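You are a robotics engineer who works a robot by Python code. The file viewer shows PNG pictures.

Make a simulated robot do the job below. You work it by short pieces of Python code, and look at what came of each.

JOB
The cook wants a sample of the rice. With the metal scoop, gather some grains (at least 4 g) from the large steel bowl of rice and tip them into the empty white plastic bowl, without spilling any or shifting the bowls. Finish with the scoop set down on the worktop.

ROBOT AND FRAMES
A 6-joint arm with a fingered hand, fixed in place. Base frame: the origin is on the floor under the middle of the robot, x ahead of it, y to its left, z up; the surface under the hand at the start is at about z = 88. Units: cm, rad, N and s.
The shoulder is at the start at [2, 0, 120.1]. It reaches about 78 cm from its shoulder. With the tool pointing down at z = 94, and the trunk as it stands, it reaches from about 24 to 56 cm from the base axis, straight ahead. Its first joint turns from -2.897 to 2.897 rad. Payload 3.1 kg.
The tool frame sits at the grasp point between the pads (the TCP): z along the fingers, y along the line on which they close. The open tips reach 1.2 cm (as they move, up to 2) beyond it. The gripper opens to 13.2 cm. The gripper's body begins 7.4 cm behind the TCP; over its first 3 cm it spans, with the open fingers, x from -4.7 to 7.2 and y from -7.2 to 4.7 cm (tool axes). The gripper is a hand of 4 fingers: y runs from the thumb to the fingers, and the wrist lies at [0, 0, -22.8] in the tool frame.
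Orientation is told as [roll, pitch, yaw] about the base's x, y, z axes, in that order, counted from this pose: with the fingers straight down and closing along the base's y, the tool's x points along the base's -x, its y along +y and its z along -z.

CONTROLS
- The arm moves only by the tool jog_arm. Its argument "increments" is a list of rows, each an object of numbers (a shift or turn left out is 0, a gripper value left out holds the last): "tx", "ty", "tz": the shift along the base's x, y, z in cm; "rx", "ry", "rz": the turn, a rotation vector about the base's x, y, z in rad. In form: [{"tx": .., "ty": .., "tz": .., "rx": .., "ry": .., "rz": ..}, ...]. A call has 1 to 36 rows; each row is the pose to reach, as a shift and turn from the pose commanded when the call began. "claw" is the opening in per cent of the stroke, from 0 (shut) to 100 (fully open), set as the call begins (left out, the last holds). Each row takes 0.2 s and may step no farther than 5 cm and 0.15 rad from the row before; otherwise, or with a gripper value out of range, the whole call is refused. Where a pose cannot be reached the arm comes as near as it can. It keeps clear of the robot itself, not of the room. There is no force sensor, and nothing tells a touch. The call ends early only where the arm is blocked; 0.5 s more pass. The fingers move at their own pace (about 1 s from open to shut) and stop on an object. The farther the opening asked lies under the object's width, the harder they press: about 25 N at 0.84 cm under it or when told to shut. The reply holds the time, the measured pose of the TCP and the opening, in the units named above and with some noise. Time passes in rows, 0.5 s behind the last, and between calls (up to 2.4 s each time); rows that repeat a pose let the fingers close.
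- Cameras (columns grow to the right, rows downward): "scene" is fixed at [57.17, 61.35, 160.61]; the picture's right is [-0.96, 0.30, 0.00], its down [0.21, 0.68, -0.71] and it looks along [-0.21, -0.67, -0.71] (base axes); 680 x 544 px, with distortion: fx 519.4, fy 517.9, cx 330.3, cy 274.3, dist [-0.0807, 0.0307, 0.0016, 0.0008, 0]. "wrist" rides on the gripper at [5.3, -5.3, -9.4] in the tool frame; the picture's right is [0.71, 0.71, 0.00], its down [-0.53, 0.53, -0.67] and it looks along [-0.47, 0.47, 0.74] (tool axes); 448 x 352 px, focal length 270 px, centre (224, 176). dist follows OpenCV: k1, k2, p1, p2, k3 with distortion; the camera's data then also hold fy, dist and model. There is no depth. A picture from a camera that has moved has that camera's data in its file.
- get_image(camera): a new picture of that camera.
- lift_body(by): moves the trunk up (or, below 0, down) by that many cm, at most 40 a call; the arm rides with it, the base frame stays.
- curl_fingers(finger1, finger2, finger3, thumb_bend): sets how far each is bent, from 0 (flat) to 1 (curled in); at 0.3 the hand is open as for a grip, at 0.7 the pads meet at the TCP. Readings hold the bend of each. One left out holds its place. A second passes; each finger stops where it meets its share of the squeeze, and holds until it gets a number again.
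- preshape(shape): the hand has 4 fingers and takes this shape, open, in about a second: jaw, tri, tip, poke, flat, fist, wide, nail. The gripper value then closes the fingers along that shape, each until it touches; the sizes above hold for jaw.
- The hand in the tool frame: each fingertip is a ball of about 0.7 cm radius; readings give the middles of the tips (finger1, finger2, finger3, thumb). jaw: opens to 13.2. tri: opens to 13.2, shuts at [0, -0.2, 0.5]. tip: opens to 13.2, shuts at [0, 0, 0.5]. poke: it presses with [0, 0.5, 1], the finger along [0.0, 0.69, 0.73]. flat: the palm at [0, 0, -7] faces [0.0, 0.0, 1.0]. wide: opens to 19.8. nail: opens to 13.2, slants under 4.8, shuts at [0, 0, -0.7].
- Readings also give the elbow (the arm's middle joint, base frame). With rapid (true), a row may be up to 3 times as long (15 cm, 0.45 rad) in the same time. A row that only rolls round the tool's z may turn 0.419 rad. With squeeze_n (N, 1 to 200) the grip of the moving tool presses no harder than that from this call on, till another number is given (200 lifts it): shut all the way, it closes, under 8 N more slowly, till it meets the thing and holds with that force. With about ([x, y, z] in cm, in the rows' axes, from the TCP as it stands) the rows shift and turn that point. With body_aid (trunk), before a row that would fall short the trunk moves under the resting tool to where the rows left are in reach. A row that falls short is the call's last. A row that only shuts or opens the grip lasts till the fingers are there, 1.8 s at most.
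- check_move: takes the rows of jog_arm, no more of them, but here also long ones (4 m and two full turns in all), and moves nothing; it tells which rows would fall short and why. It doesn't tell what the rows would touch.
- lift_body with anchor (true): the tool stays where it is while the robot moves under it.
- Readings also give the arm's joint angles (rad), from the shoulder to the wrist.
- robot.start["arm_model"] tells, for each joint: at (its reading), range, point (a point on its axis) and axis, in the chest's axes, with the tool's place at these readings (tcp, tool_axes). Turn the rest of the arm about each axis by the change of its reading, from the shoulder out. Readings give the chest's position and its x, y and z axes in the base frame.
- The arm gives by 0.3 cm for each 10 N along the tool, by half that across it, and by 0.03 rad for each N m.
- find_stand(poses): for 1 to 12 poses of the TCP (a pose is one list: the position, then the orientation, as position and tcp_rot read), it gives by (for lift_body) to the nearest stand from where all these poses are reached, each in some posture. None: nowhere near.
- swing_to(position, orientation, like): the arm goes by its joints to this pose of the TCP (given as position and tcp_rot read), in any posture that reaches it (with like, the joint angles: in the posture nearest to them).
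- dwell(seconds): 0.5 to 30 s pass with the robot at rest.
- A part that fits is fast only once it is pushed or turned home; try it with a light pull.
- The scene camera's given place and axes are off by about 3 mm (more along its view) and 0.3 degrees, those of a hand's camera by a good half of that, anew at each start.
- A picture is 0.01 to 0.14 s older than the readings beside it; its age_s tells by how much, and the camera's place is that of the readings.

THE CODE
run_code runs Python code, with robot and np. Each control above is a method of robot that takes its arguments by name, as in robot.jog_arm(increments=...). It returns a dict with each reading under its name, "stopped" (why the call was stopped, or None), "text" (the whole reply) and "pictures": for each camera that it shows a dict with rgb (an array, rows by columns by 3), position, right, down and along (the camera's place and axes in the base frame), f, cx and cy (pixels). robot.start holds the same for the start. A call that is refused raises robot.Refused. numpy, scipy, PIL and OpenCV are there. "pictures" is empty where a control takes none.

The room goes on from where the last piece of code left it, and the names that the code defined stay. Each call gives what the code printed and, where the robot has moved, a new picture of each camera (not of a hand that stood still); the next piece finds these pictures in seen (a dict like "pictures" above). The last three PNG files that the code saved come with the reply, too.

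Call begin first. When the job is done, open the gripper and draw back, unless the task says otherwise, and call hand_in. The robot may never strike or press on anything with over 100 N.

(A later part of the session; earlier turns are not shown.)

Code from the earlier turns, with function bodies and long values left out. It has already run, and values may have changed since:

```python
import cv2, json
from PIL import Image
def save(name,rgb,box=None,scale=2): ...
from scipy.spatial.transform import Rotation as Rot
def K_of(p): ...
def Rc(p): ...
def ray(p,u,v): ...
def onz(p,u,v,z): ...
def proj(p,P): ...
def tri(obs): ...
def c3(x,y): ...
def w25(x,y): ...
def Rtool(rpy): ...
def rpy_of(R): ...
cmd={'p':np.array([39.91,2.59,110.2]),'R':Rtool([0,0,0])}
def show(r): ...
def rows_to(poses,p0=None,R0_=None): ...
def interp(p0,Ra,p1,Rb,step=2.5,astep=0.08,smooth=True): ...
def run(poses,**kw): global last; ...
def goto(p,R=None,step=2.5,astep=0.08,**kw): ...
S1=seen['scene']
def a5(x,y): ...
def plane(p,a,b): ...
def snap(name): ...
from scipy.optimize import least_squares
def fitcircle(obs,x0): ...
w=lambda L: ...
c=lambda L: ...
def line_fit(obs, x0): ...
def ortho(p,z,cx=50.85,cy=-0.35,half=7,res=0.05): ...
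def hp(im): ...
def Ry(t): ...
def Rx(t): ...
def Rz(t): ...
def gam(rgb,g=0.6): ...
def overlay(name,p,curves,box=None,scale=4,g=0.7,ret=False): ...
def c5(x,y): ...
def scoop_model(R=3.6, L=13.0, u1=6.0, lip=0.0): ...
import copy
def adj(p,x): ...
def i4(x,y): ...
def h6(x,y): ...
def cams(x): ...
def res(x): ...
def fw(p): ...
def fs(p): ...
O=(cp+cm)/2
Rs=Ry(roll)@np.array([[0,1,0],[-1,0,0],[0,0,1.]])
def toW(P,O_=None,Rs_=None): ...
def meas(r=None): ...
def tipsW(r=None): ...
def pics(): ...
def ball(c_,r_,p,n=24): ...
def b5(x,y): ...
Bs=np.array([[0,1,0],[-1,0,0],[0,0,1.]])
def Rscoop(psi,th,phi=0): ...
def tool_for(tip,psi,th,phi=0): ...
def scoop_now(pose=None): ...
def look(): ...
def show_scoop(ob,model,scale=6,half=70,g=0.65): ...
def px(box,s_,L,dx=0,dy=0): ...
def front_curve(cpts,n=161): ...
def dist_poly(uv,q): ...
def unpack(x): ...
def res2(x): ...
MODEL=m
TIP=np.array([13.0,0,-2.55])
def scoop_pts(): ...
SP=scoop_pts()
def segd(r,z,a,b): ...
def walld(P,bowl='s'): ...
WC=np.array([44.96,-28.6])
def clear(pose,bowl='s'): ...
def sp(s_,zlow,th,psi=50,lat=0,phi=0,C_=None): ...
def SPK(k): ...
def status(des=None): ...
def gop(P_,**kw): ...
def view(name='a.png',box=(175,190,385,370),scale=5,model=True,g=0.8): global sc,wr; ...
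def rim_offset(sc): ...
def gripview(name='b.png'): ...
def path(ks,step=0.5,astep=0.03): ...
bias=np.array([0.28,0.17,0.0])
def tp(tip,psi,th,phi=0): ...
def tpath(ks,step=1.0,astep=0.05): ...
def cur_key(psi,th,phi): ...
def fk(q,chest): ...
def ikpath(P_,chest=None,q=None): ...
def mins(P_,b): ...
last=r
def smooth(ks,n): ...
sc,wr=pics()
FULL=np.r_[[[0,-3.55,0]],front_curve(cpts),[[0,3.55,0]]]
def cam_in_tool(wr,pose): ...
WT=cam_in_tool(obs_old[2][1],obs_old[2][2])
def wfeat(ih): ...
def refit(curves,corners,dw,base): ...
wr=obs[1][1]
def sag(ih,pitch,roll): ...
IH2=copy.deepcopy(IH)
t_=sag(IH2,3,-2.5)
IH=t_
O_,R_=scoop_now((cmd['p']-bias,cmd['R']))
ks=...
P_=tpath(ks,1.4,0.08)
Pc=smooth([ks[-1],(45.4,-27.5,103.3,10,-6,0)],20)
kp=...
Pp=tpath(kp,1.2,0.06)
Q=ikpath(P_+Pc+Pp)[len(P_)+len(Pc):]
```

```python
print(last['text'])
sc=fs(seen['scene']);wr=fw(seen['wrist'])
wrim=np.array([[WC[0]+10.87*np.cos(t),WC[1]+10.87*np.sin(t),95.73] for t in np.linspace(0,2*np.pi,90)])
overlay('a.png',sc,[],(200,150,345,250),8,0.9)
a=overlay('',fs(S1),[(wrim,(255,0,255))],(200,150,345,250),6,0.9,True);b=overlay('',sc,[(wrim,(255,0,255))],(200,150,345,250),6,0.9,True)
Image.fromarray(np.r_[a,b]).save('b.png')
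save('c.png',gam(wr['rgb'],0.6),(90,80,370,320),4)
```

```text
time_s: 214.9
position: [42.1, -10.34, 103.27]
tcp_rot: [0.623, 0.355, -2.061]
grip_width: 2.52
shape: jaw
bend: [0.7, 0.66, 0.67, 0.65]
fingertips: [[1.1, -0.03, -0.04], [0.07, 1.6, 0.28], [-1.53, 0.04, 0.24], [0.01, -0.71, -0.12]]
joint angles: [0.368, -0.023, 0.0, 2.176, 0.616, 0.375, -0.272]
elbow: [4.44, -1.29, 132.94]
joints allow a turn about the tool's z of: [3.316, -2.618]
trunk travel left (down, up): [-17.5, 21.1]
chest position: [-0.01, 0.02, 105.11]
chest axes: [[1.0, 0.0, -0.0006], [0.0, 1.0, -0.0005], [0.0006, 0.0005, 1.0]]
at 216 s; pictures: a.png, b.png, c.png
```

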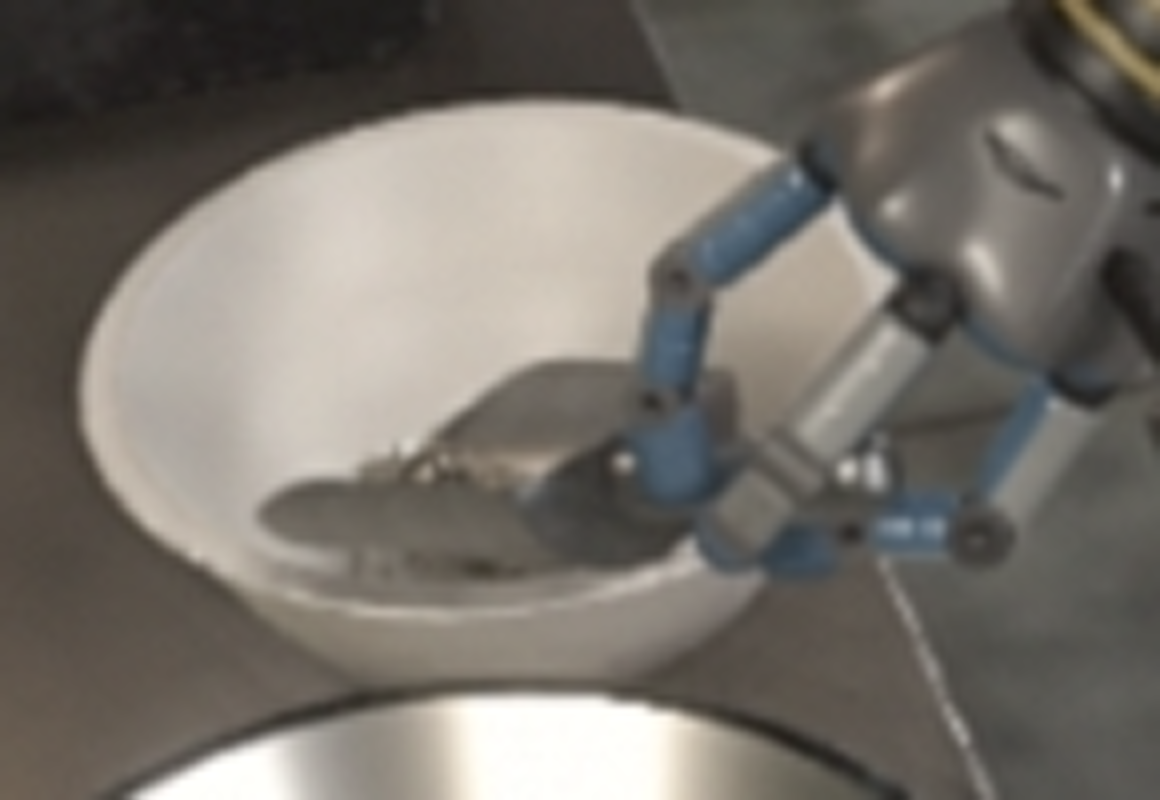

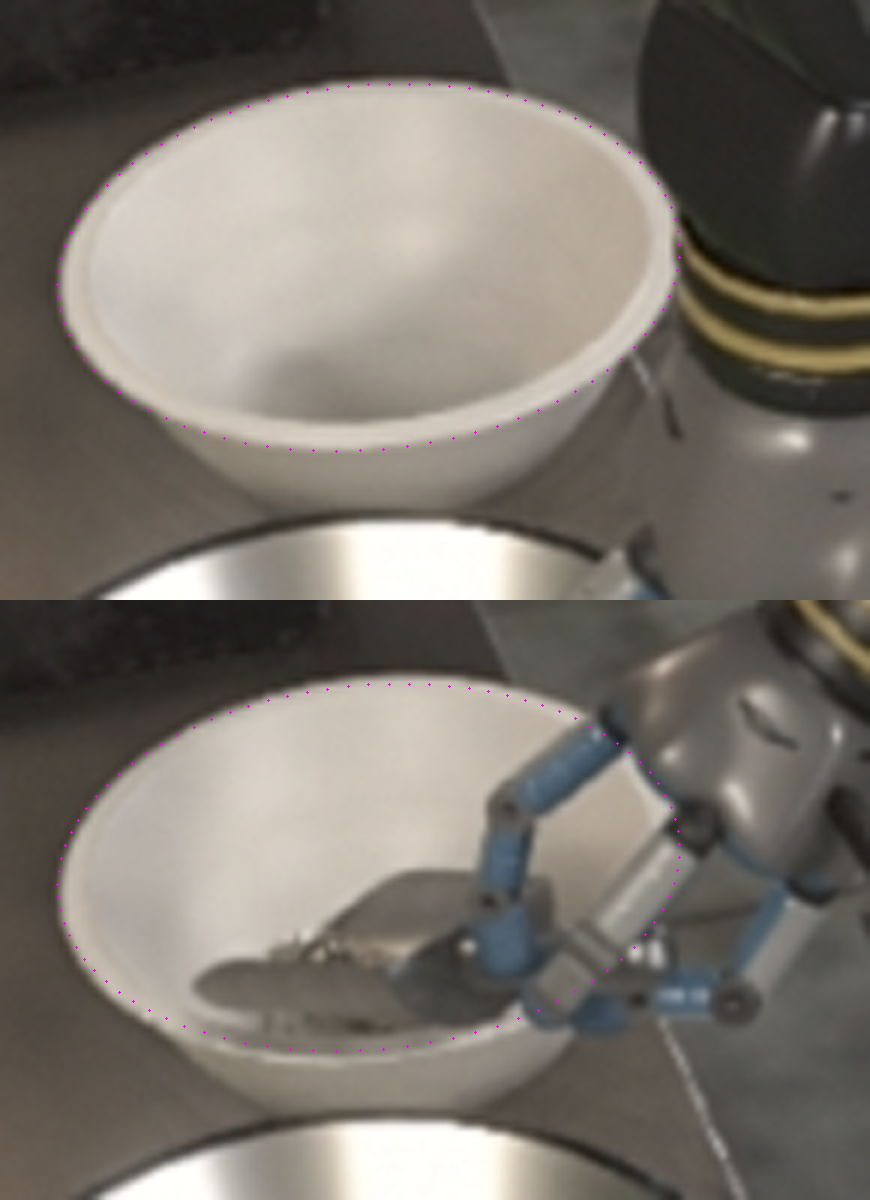

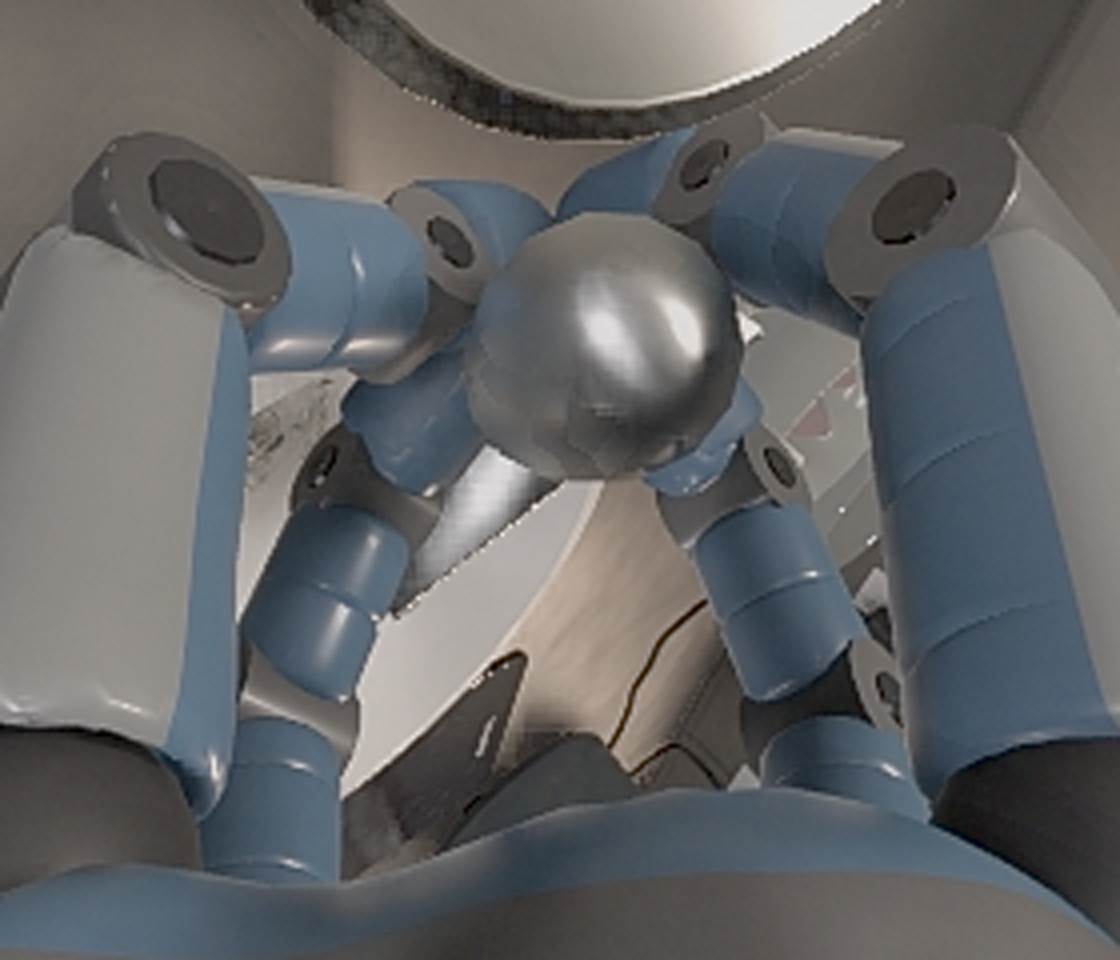

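```python
pose_s=meas()
b8=lambda L:px((200,150),8,L)
ball0=np.array([-7.85,0,-0.5])
print('ball in scoop frame from table',Rs.T@(np.array([50.84,32.02,90.8])-O))
def f3(x):
    O_=x[:3];R_=Rscoop(*x[3:6]);out=[]
    W=lambda P:proj(sc,toW(P,O_,R_))
    uv=W(FULL);out+=[dist_poly(uv,q) for q in b8([(545,360),(640,364),(500,378),(450,420),(410,460),(320,480),(420,487),(258,515)])]
    out+=list(W([[0,3.55,0]])[0]-b8([(520,503)])[0])+list(W([[0,-3.55,0]])[0]-b8([(738,372)])[0])
    out+=list((W([ball0])[0]-b8([(866,468)])[0])/1.5)
    out+=list((proj(wr,toW([ball0],O_,R_))[0]-px((90,80),4,[(605,343)])[0])/4)
    out+=list((proj(wr,toW([[0,-3.55,0]],O_,R_))[0]-px((90,80),4,[(385,622)])[0])/2)
    uv=proj(wr,toW([[0,-3.55,0],[0,3.55,0]],O_,R_));out.append(dist_poly(uv,px((90,80),4,[(550,490)])[0])/2)
    return np.array(out)
o3=least_squares(f3,[44.5,-14,101,35,30,0],loss='soft_l1');print(o3.x,np.round(o3.fun,1))
Os,Rss=o3.x[:3],Rscoop(*o3.x[3:6])
print('tip',toW(TIP,Os,Rss),'ball',toW(ball0,Os,Rss))
IH={'p':pose_s[1].T@(Os-pose_s[0]),'R':pose_s[1].T@Rss}
print('in tool: axis',IH['R'][:,0],'ball',IH['p']+IH['R']@ball0,'root',IH['p']+IH['R']@np.array([0,0,-1.05]))
print('fingertips in scoop frame',(tipsW()-Os)@Rss)
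P=toW(SP,Os,Rss);d=walld(P,'w');i=np.argsort(d)[:5];print(d[i],SP[i],P[i])
cur=[(toW(m,Os,Rss),col) for m,col in zip(MODEL,[(255,0,0),(255,0,0),(0,255,0),(255,255,0),(0,255,255)])]
overlay('a.png',sc,cur+[(ball(toW(ball0,Os,Rss),1.07,sc),(255,0,255))],(200,150,345,250),8,0.9)
overlay('c.png',wr,cur+[(ball(toW(ball0,Os,Rss),1.07,wr),(255,0,255))]+[(ball(t,0.7,wr),(0,255,0)) for t in tipsW()],(90,80,370,320),4,0.6)
```

```text
ball in scoop frame from table [-7.84  0.01 -0.56]
[ 44.01 -14.21 102.88  32.74  23.4   -3.84] [ 0.3  0.2  0.3  0.3  1.   0.1  0.2  0.5 -0.5 -0.9  0.4 -0.3  0.2  0.  -0.2  0.1  0.4 -0.5  0.3]
tip [ 50.06 -23.3   95.38] ball [ 40.04  -7.96 105.54]
in tool: axis [-0.56  0.52  0.64] ball [ 1.84 -1.37 -3.13] root [-2.58  2.3   2.25]
fingertips in scoop frame [[-4.75  1.27 -1.28]
 [-3.11  1.03 -0.24]
 [-3.06 -0.74 -1.61]
 [-4.55  0.15 -1.88]]
[0.14 0.18 0.22 0.25 0.3 ] [[11.3   2.06 -3.  ]
 [12.    2.52 -2.5 ]
 [12.    2.19 -2.79]
 [10.1   1.58 -3.21]
 [11.3   2.58 -2.68]] [[ 50.9  -20.76  95.77]
 [ 51.73 -21.24  95.98]
 [ 51.4  -21.31  95.7 ]
 [ 49.87 -20.    96.03]
 [ 51.4  -20.61  96.1 ]]
at 216 s; pictures: a.png, c.png
```

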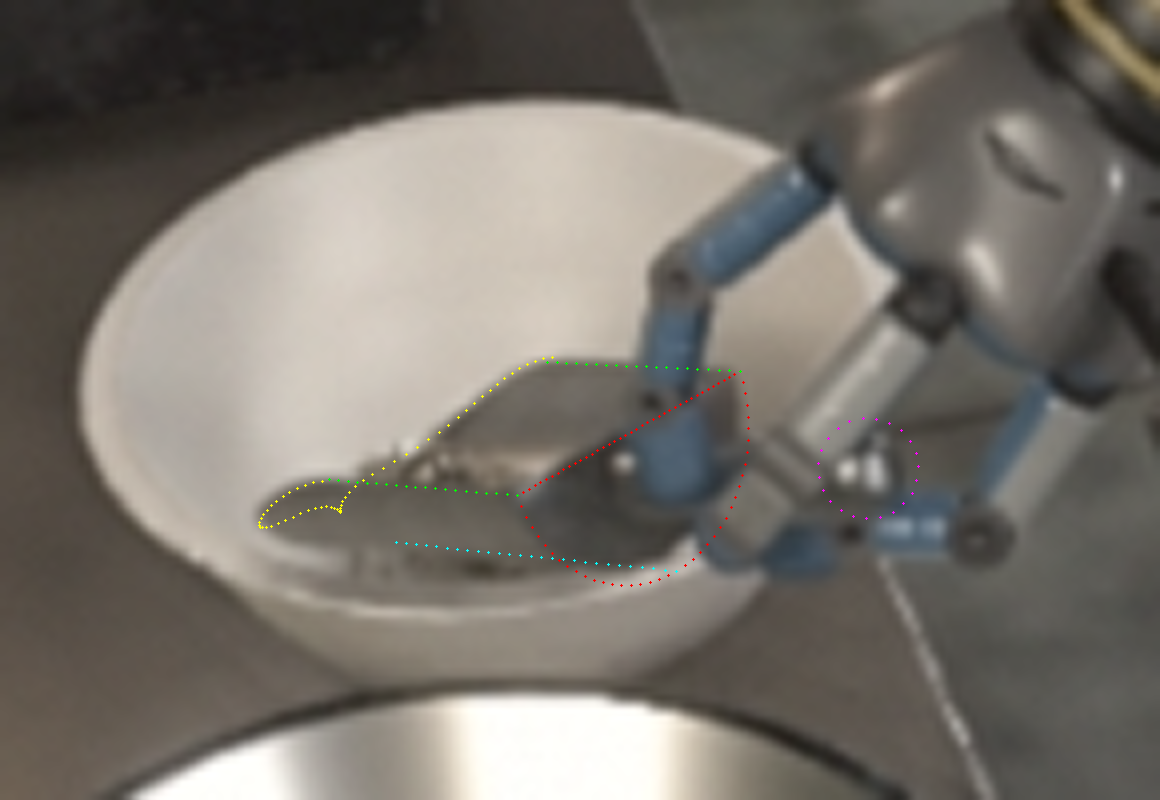

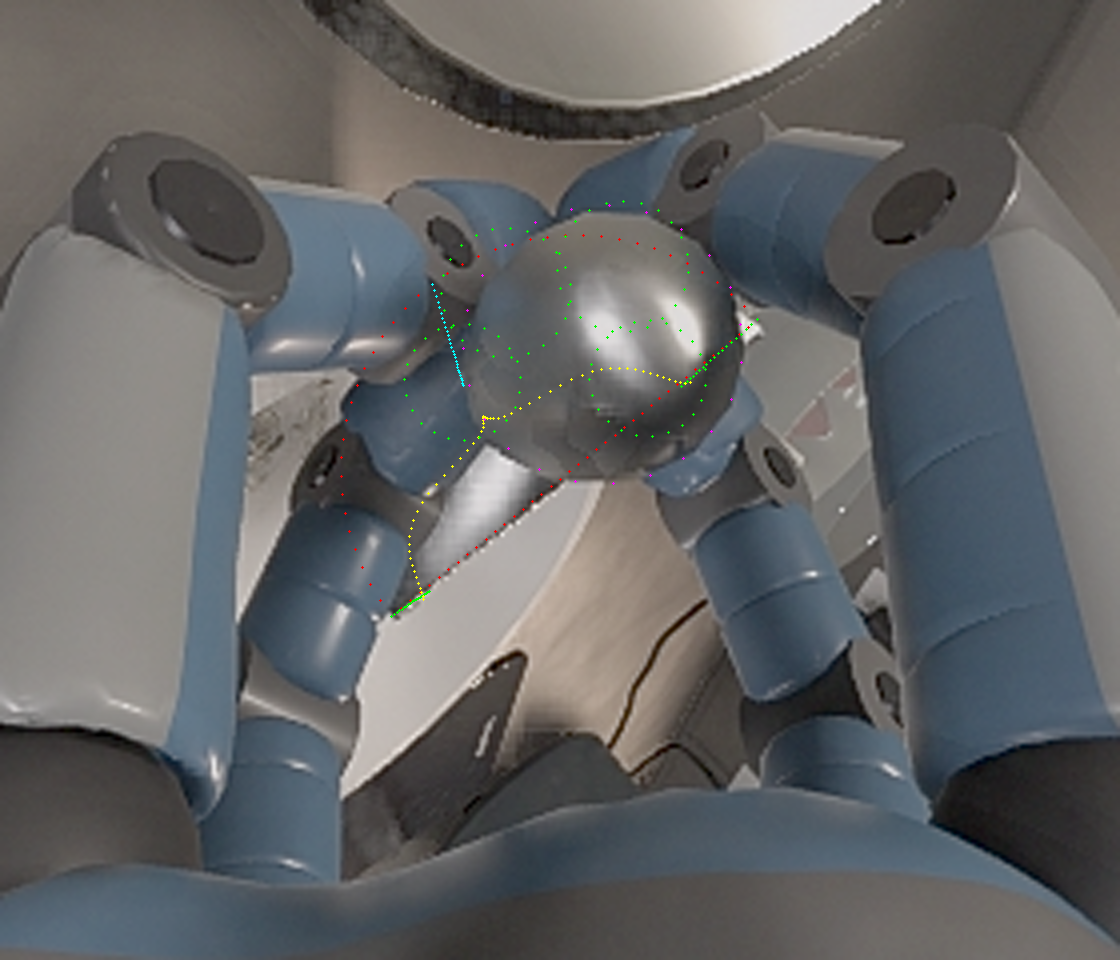

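```python
sc_prev,wr_prev=sc,wr
r1=robot.get_image(camera='scene');sc=fs(r1['pictures']['scene']);r2=robot.get_image(camera='wrist');wr=fw(r2['pictures']['wrist'])
print(r1['text'],r2['text'])
a=overlay('',sc_prev,[(wrim,(255,0,255))]+cur[2:4],(200,150,345,250),7,0.9,True);b=overlay('',sc,[(wrim,(255,0,255))]+cur[2:4],(200,150,345,250),7,0.9,True)
Image.fromarray(np.r_[a,b]).save('b.png')
a=overlay('',wr_prev,[],(140,100,320,300),3,0.6,True);b=overlay('',wr,[],(140,100,320,300),3,0.6,True)
Image.fromarray(np.concatenate([a,b],1)).save('c.png')
```

```text
taken taken
at 216 s; pictures: b.png, c.png
```

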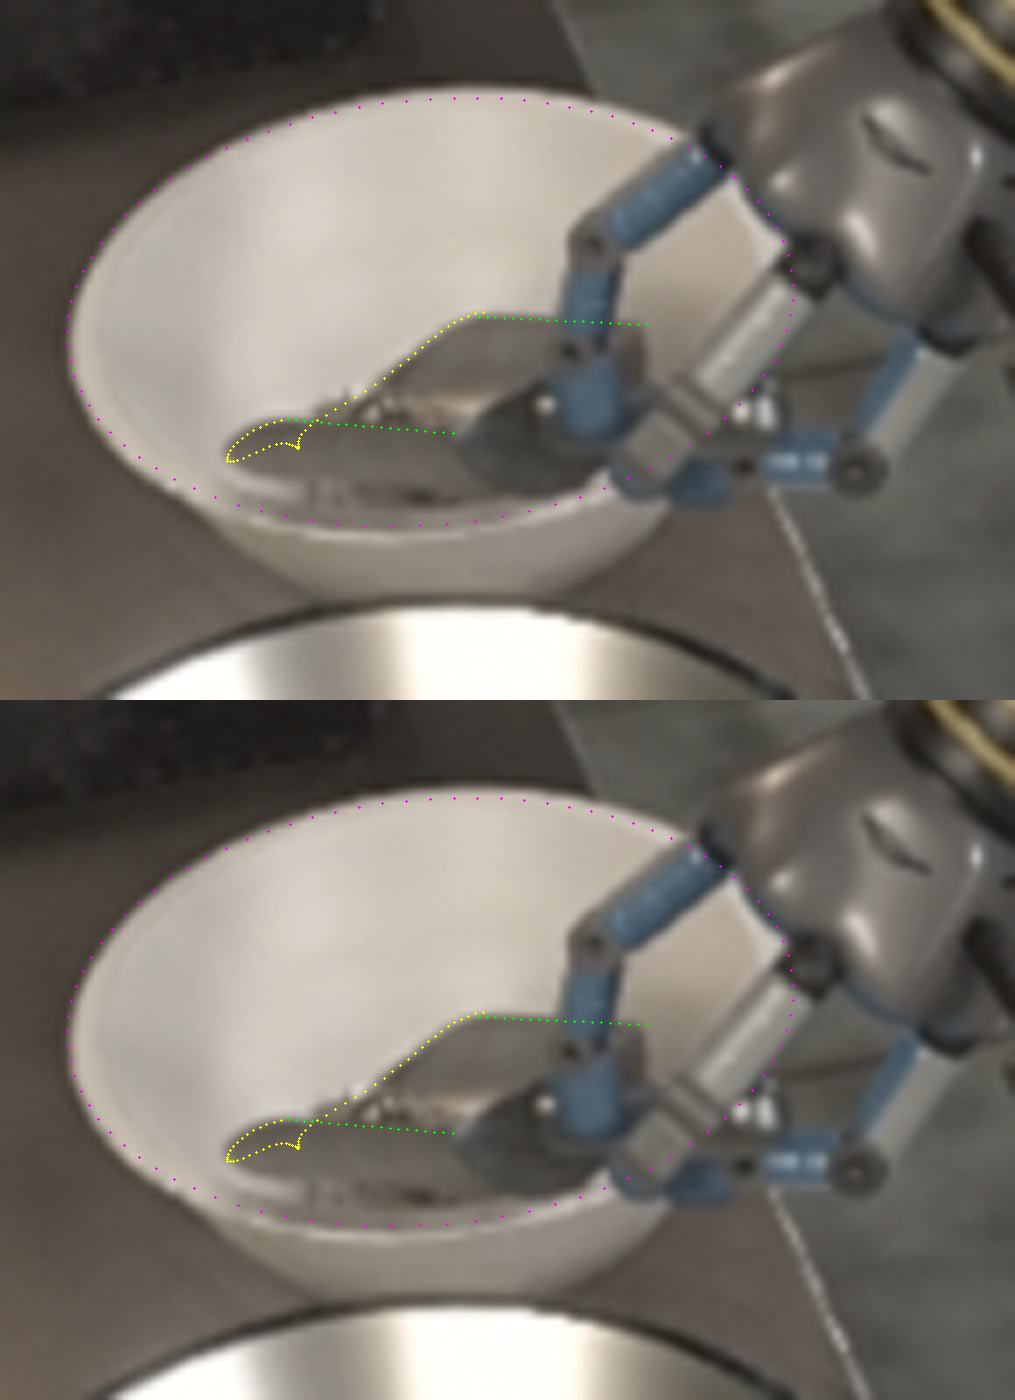

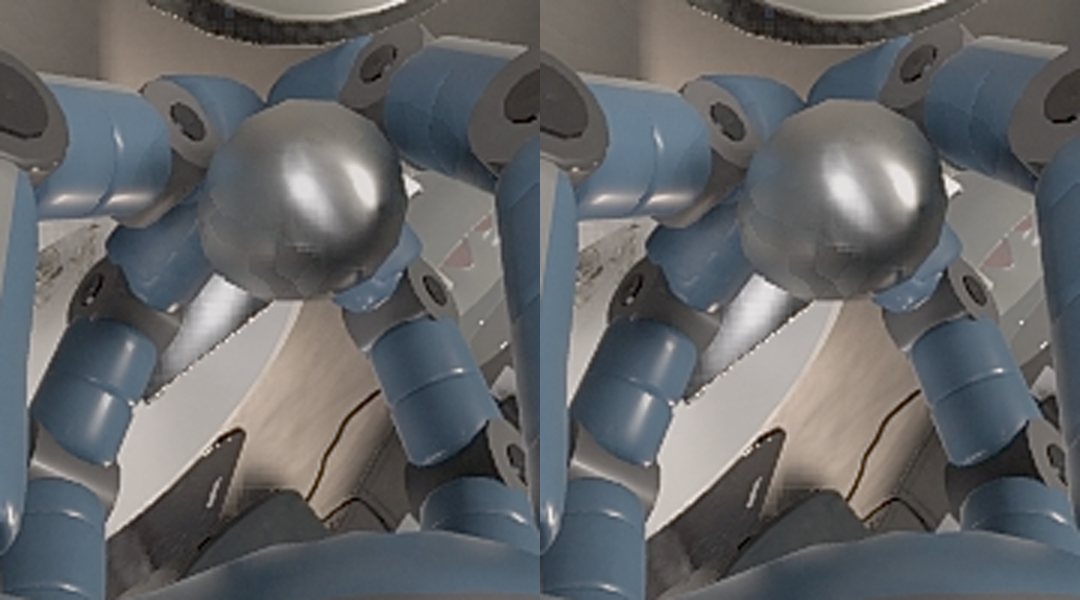

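```python
def drawS(O_,R_): return [(toW(m,O_,R_),col) for m,col in zip(MODEL[:4],[(255,0,0),(255,0,0),(0,255,0),(255,255,0)])]
def check(box=(200,140,345,250),scale=7):
    global sc,wr,wr_prev
    wr_prev=wr;sc,wr=pics()
    overlay('b.png',sc,[(wrim,(255,0,255))]+drawS(*scoop_now()),box,scale,0.9)
    a=overlay('',wr_prev,[],(140,100,320,300),3,0.6,True);b=overlay('',wr,[],(140,100,320,300),3,0.6,True)
    Image.fromarray(np.concatenate([a,b],1)).save('c.png');print(last['fingertips'])
p0=cmd['p'].copy();Rr=cmd['R']
dv=np.array([-0.7,-0.8,1.3])
run([(p0+dv*t,Rr) for t in (0.2,0.5,0.8,1.0)])
check()
```

```text
{'time_s': 216.9, 'stopped': None, 'position': [41.53, -11.0, 104.47], 'tcp_rot': [0.619, 0.356, -2.058], 'grip_width': 2.4, 'joint angles': [0.408, -0.054, 0.0, 2.154, 0.592, 0.442, -0.267], 'bend': [0.71, 0.66, 0.67, 0.66]}
[[0.97, -0.09, 0.06], [0.07, 1.6, 0.28], [-1.53, 0.04, 0.24], [0.04, -0.65, 0.02]]
at 217 s; pictures: scene, wrist, b.png, c.png
```

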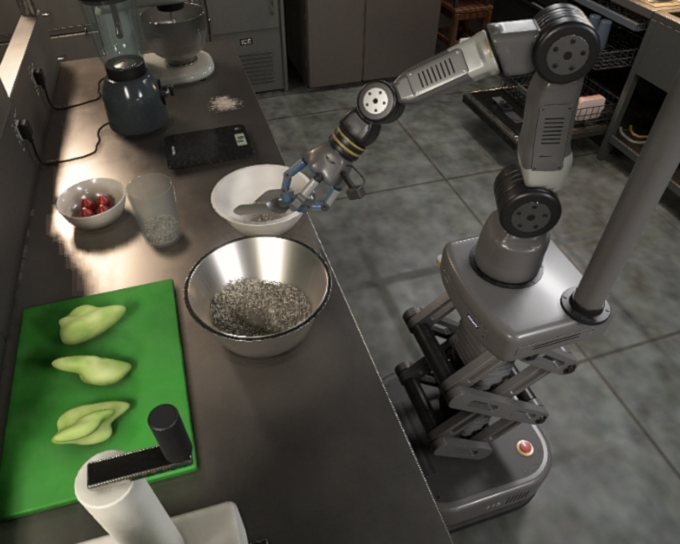

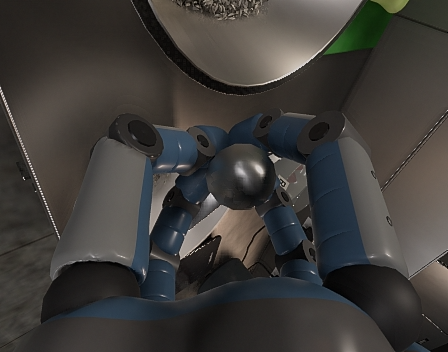

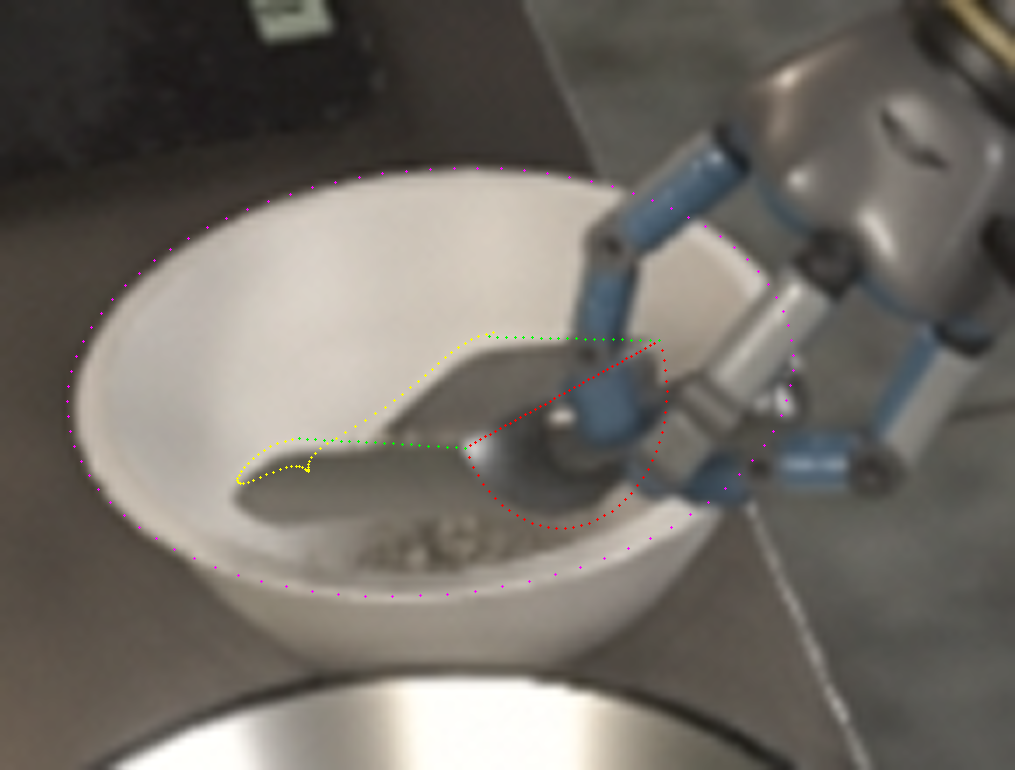

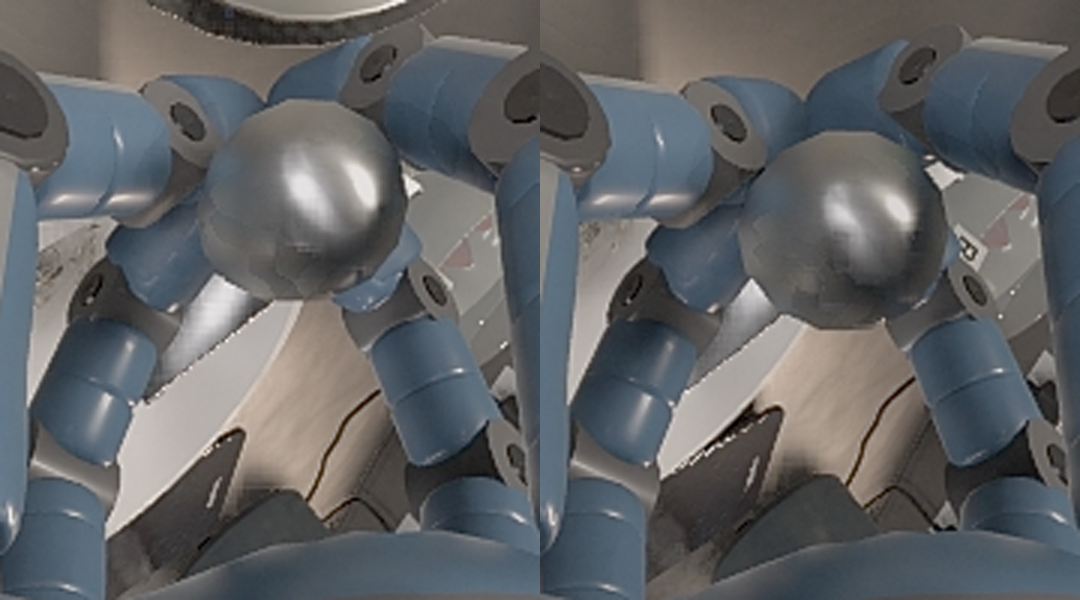

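```python
PA=np.array([1,1,0.])/np.sqrt(2)
def pivot_pt(ih): return ih['p']+ih['R']@np.array([-3.1,0,-0.85])
def piv(ih,deg):
    c_=pivot_pt(ih);Rr=Rot.from_rotvec(PA*np.radians(deg)).as_matrix()
    return {'p':c_+Rr@(ih['p']-c_),'R':Rr@ih['R']}
print(piv(IH,5)['R'][:,0],IH['R'][:,0])
sgn=1 if piv(IH,5)['R'][2,0]>IH['R'][2,0] else -1
IHs=copy.deepcopy(IH)
for d in (3,4,5,6):
    t_=piv(IHs,sgn*d);print(d,(proj(WT,t_['p']+t_['R']@ball0)[0]-[140,100])*3,(proj(WT,IHs['p']+IHs['R']@ball0)[0]-[140,100])*3)
IH=piv(IHs,sgn*4.5)
def angles(R_):
    M=R_@Bs.T; return np.degrees(Rot.from_matrix(M).as_euler('ZXY'))
O_,R_=scoop_now();print(toW(TIP,O_,R_),angles(R_),clear(meas(),'w'))
COM=np.array([3.5,0,-1.9])
def freeB(pose,start=0):
    p,R=pose;best=None
    for d in np.arange(start,90,1.0):
        ih=piv(IH,sgn*d);O_,R_=p+R@ih['p'],R@ih['R']
        P=toW(SP,O_,R_);dd=walld(P,'w').min()
        c_=p+R@pivot_pt(ih);m=np.cross(toW(COM,O_,R_)-c_,[0,0,-1.])@(R@PA*sgn)
        if dd<0.25 or m<=0: break
    tip=toW(TIP,O_,R_);return d,round(m,1),tip,round(np.hypot(*(tip[:2]-WC)),1),angles(R_)
def moment(pose):
    p,R=pose;O_,R_=scoop_now(pose);c_=p+R@pivot_pt(IH);return round(np.cross(toW(COM,O_,R_)-c_,[0,0,-1.])@(R@PA*sgn),1)
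O_,R_=scoop_now((cmd['p']-bias,cmd['R']));k0=(*toW(TIP,O_,R_),*angles(R_));print(np.round(k0,1))
kr=[k0,(47.3,-26,95.6,25,35,k0[5]),(45.2,-28.2,94,10,50,k0[5]),(44.8,-28.6,93,-5,65,k0[5])]
Pr=tpath(kr,0.9,0.06);Q=ikpath(Pr);print(len(Pr),Q.min(0),Q.max(0),np.abs(np.diff(Q,axis=0)).max(0))
for q in Pr: print(q[0],moment(q),{a:float(b) for a,b in clear(q,'w').items()},freeB(q))
overlay('b.png',sc,[(wrim,(255,0,255))]+drawS(*scoop_now()),(200,140,345,250),7,0.9)
```

```text
[-0.52  0.48  0.71] [-0.56  0.52  0.64]
3 [282.78 199.59] [282.76 175.19]
4 [282.78 207.75] [282.76 175.19]
5 [282.77 215.93] [282.76 175.19]
6 [282.75 224.1 ] [282.76 175.19]
[ 49.96 -23.01  95.74] [36.39 26.88 -5.13] {'low': np.float64(95.46), 'front': np.float64(0.39), 'back': np.float64(1.7), 'hand': np.float64(8.46)}
[ 49.9 -23.1  95.7  36.2  26.8  -5.5]
19 [ 0.39 -0.03  1.36  0.35  0.45 -0.13  0.  ] [0.65 0.38 2.12 0.52 1.07 0.7  0.  ] [0.02 0.03 0.05 0.05 0.04 0.09 0.  ]
[ 41.88 -11.37 104.84] 3.8 {'low': 95.46, 'front': 0.79, 'back': 1.84, 'hand': 8.53} (np.float64(3.0), np.float64(3.6), array([ 49.95, -22.9 ,  95.23]), np.float64(7.6), array([36.38, 30.54, -6.62]))
[ 41.98 -11.88 105.22] 3.7 {'low': 95.45, 'front': 1.29, 'back': 2.09, 'hand': 8.6} (np.float64(5.0), np.float64(3.3), array([ 49.63, -23.04,  94.91]), np.float64(7.3), array([35.91, 33.57, -7.59]))
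[ 42.08 -12.43 105.6 ] 3.6 {'low': 95.44, 'front': 1.92, 'back': 2.39, 'hand': 8.69} (np.float64(7.0), np.float64(3.1), array([ 49.33, -23.16,  94.62]), np.float64(7.0), array([35.56, 36.57, -8.75]))
[ 42.17 -13.01 105.96] 3.5 {'low': 95.43, 'front': 2.57, 'back': 2.78, 'hand': 8.79} (np.float64(10.0), np.float64(2.7), array([ 49.14, -23.05,  94.23]), np.float64(6.9), array([ 36.37,  40.18, -10.74]))
[ 42.26 -13.64 106.32] 3.4 {'low': 95.42, 'front': 3.2, 'back': 3.25, 'hand': 8.91} (np.float64(13.0), np.float64(2.4), array([ 48.97, -22.91,  93.9 ]), np.float64(7.0), array([ 37.54,  43.69, -13.18]))
[ 42.58 -14.14 106.58] 3.3 {'low': 95.22, 'front': 3.52, 'back': 3.48, 'hand': 8.99} (np.float64(14.0), np.float64(2.1), array([ 48.86, -22.98,  93.65]), np.float64(6.8), array([ 37.02,  46.38, -14.65]))
[ 42.89 -14.69 106.82] 3.1 {'low': 95.02, 'front': 3.86, 'back': 3.72, 'hand': 9.07} (np.float64(16.0), np.float64(1.8), array([ 48.86, -22.8 ,  93.34]), np.float64(7.0), array([ 37.97,  49.59, -17.29]))
[ 43.17 -15.28 107.05] 3.0 {'low': 94.82, 'front': 4.22, 'back': 3.97, 'hand': 9.17} (np.float64(17.0), np.float64(1.5), array([ 48.78, -22.88,  93.14]), np.float64(6.9), array([ 37.99,  52.17, -19.37]))
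[ 43.43 -15.92 107.26] 2.9 {'low': 94.62, 'front': 4.6, 'back': 4.25, 'hand': 9.27} (np.float64(19.0), np.float64(1.1), array([ 48.83, -22.71,  92.9 ]), np.float64(7.0), array([ 39.84,  55.16, -23.  ]))
[ 43.67 -16.59 107.46] 2.7 {'low': 94.41, 'front': 5.0, 'back': 4.56, 'hand': 9.4} (np.float64(21.0), np.float64(0.7), array([ 48.92, -22.56,  92.72]), np.float64(7.2), array([ 42.37,  57.96, -27.37]))
[ 43.88 -17.31 107.63] 2.6 {'low': 94.19, 'front': 5.41, 'back': 4.87, 'hand': 9.54} (np.float64(22.0), np.float64(0.4), array([ 48.91, -22.67,  92.61]), np.float64(7.1), array([ 43.82,  60.2 , -30.97]))
[ 44.06 -18.06 107.79] 2.4 {'low': 93.96, 'front': 5.56, 'back': 5.2, 'hand': 9.68} (np.float64(24.0), np.float64(0.0), array([ 49.05, -22.55,  92.51]), np.float64(7.3), array([ 47.91,  62.55, -36.98]))
[ 44.45 -18.59 108.02] 2.2 {'low': 93.82, 'front': 5.42, 'back': 5.41, 'hand': 9.9} (np.float64(23.0), np.float64(-0.1), array([ 49.05, -22.94,  92.55]), np.float64(7.0), array([ 46.23,  64.  , -38.02]))
[ 44.8  -19.15 108.22] 2.1 {'low': 93.68, 'front': 5.28, 'back': 5.64, 'hand': 10.12} (np.float64(21.0), np.float64(-0.1), array([ 48.87, -23.56,  92.59]), np.float64(6.4), array([ 42.3 ,  65.23, -37.01]))
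[ 45.11 -19.74 108.4 ] 1.9 {'low': 93.54, 'front': 5.14, 'back': 5.87, 'hand': 10.34} (np.float64(19.0), np.float64(-0.0), array([ 48.66, -24.18,  92.61]), np.float64(5.8), array([ 38.21,  66.47, -35.79]))
[ 45.39 -20.35 108.57] 1.8 {'low': 93.4, 'front': 5.0, 'back': 6.1, 'hand': 10.58} (np.float64(17.0), np.float64(-0.0), array([ 48.4 , -24.77,  92.62]), np.float64(5.1), array([ 33.94,  67.7 , -34.34]))
[ 45.62 -20.99 108.71] 1.6 {'low': 93.25, 'front': 4.85, 'back': 6.32, 'hand': 10.81} (np.float64(15.0), np.float64(-0.0), array([ 48.1 , -25.34,  92.62]), np.float64(4.5), array([ 29.44,  68.93, -32.6 ]))
[ 45.8  -21.65 108.83] 1.4 {'low': 93.11, 'front': 4.71, 'back': 6.54, 'hand': 11.06} (np.float64(14.0), np.float64(-0.1), array([ 47.96, -25.69,  92.59]), np.float64(4.2), array([ 27.47,  70.47, -33.17]))
[ 45.95 -22.33 108.93] 1.3 {'low': 92.97, 'front': 4.57, 'back': 6.75, 'hand': 11.31} (np.float64(12.0), np.float64(-0.1), array([ 47.59, -26.22,  92.56]), np.float64(3.5), array([ 22.53,  71.69, -30.9 ]))
at 217 s; pictures: b.png
```

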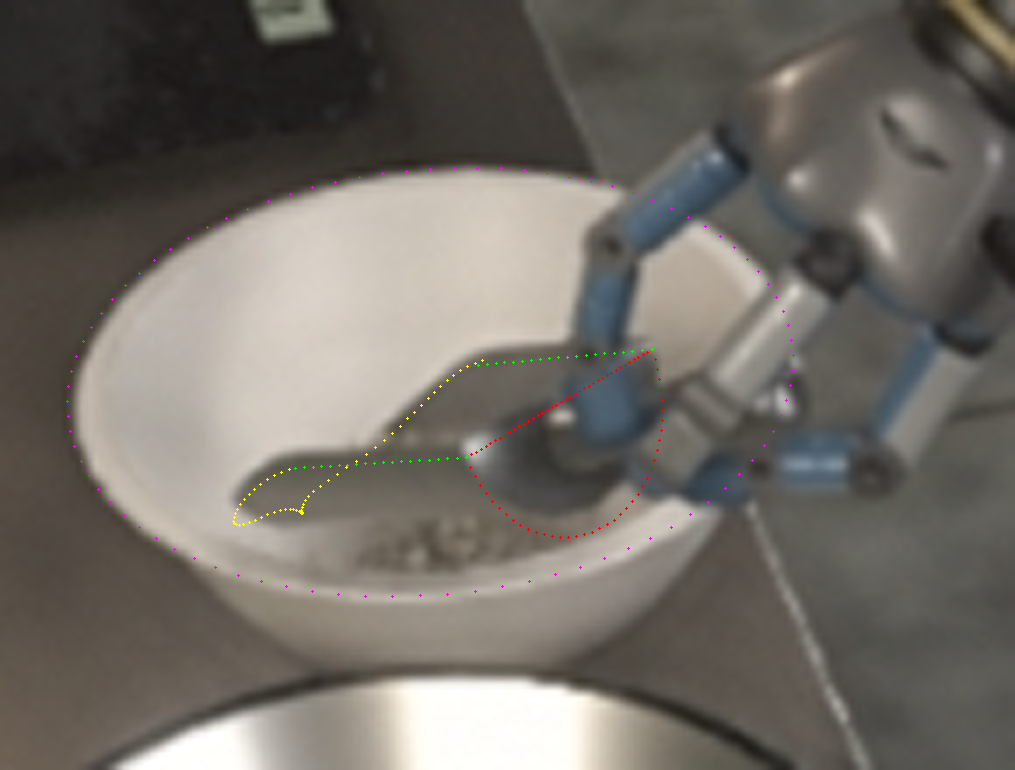

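```python
IH=piv(IHs,sgn*3.2)
O_,R_=scoop_now((cmd['p']-bias,cmd['R']));k0=(*toW(TIP,O_,R_),*angles(R_));print(np.round(k0,1))
kr=[k0,(47.2,-26.1,95.8,25,33,k0[5]),(45.2,-28.2,94,10,49,k0[5]),(44.8,-28.6,93,-5,65,k0[5])]
Pr=tpath(kr,0.9,0.06);Pr=[(cmd['p']*0.6+Pr[0][0]*0.4,cmd['R'])]+Pr
run(Pr)
check(box=(195,100,355,250),scale=6)
```

```text
[ 49.8 -23.4  96.   35.2  25.8  -5.1]
{'time_s': 221.4, 'stopped': None, 'position': [45.73, -22.58, 108.9], 'tcp_rot': [-0.106, 0.569, -3.101], 'grip_width': 2.38, 'joint angles': [0.682, 0.379, 0.0, 1.36, 0.513, 1.084, 0.648], 'bend': [0.73, 0.66, 0.68, 0.66]}
[[0.74, 0.08, -0.23], [0.02, 1.45, 0.27], [-1.28, 0.09, 0.08], [-0.01, -0.31, -0.26]]
at 222 s; pictures: scene, wrist, b.png, c.png
```

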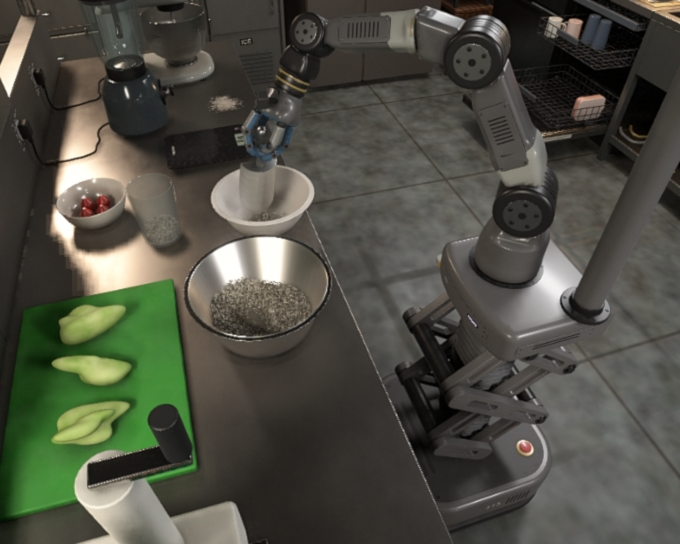

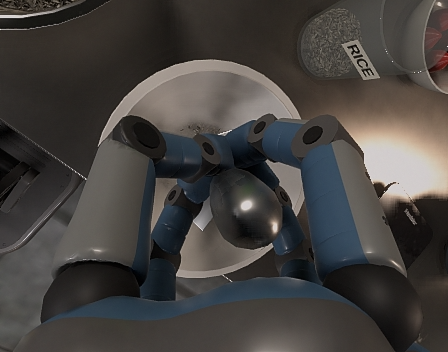

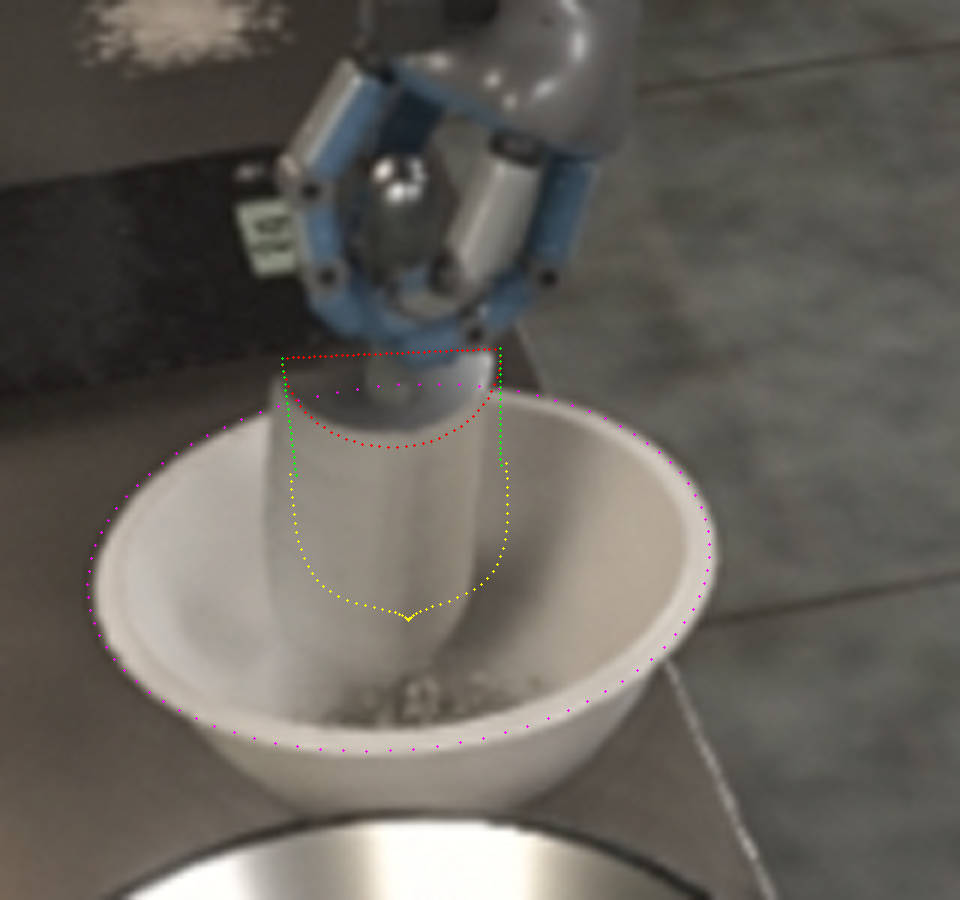

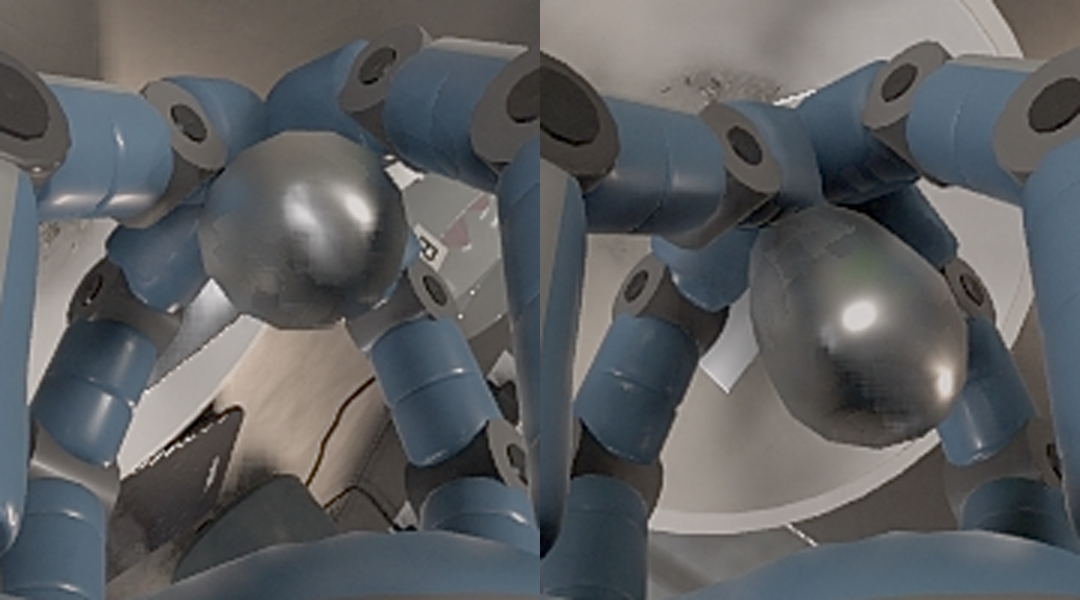

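```python
def sil_points(cam,O_,R_,a):
    d=R_.T@(np.array(cam['position'])-toW([a,0,0],O_,R_));n=np.array([0,d[2],-d[1]]);n/=np.linalg.norm(n)
    out=[]
    for sg in (1,-1):
        v=n*sg
        if v[2]>0: v=np.array([0,np.sign(v[1]),0.])
        out.append(np.array([a,0,0])+3.58*v)
    return out
def hullres(cam,O_,R_,pts_):
    uv=proj(cam,toW(SP[SP[:,0]>-0.5],O_,R_)).astype(np.float32);h=cv2.convexHull(uv)
    return [cv2.pointPolygonTest(h,(float(q[0]),float(q[1])),True) for q in pts_]
def hullres(cam,O_,R_,pts_):
    from scipy.spatial import ConvexHull
    uv=proj(cam,toW(SP[SP[:,0]>-0.5],O_,R_));E_=ConvexHull(uv).equations
    return [float((E_[:,:2]@q+E_[:,2]).max()) for q in pts_]
b6=lambda L:px((195,100),6,L)
def fitpose(x0,sil,scpts,wrpts):
    def f(x):
        O_=x[:3];R_=Rscoop(*x[3:6]);out=hullres(sc,O_,R_,sil)
        for P,q,wt in scpts: out+=list((proj(sc,toW([P],O_,R_))[0]-q)/wt)
        for P,q,wt in wrpts: out+=list((proj(wr,toW([P],O_,R_))[0]-q)/wt)
        p,R=meas();v=R_.T@(p+R@np.array([-0.4,0.4,0])-O_);out+=[v[1]/0.4,(v[2]+0.85)/0.4]
        return np.array(out)
    o=least_squares(f,x0,loss='soft_l1');print(o.x,np.round(o.fun,1));O_,R_=o.x[:3],Rscoop(*o.x[3:6]);p,R=meas()
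    return {'p':R.T@(O_-p),'R':R.T@R_}
O_,R_=scoop_now()
IH=fitpose([*O_,5,74,-5],b6([(268,430),(268,560),(487,420),(472,560),(285,620),(330,660),(400,672),(450,625)]),
  [([0,3.55,0],b6([(277,370)])[0],1.5),([0,-3.55,0],b6([(492,352)])[0],1),(ball0,b6([(402,195)])[0],1.5)],
  [(ball0,px((140,100),3,[(872,345)],540)[0],5),([0,-3.55,0],px((140,100),3,[(729,393)],540)[0],2)])
O_,R_=scoop_now();print('tip',toW(TIP,O_,R_),angles(R_),clear(meas(),'w'))
print('in tool: axis',IH['R'][:,0],'b',IH['R'][:,1],'ball',IH['p']+IH['R']@ball0,'root',IH['p']+IH['R']@np.array([0,0,-1.05]));print('tips in scoop frame',(tipsW()-O_)@R_)
overlay('a.png',sc,drawS(O_,R_)+[(ball(toW(ball0,O_,R_),1.07,sc),(255,0,255))],(195,100,355,250),6,0.9)
overlay('c.png',wr,drawS(O_,R_)+[(ball(toW(ball0,O_,R_),1.07,wr),(255,0,255))]+[(ball(t,0.7,wr),(0,255,0)) for t in tipsW()],(90,50,370,300),4,0.6)
```

```text
[ 45.12 -26.08 105.25  18.07  71.9  -16.3 ] [ 0.5 -0.3 -0.3 -0.5 -0.6 -0.2  1.8 -0.5 -0.2  0.2 -0.4 -0.7  0.2  0.2  0.2 -0.2 -0.2 -0.4  1.8 -2.7]
tip [ 46.34 -27.48  92.13] [ 18.07  71.9  -16.3 ] {'low': np.float64(92.08), 'front': np.float64(3.68), 'back': np.float64(5.94), 'hand': np.float64(11.34)}
in tool: axis [-0.44  0.39  0.81] b [0.89 0.05 0.46] ball [ 0.79  0.24 -3.88] root [-2.75  2.77  2.67]
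tips in scoop frame [[-4.93  1.63 -1.98]
 [-3.68  1.28 -1.  ]
 [-3.78 -0.02 -2.37]
 [-4.77  0.93 -2.43]]
at 222 s; pictures: a.png, c.png
```

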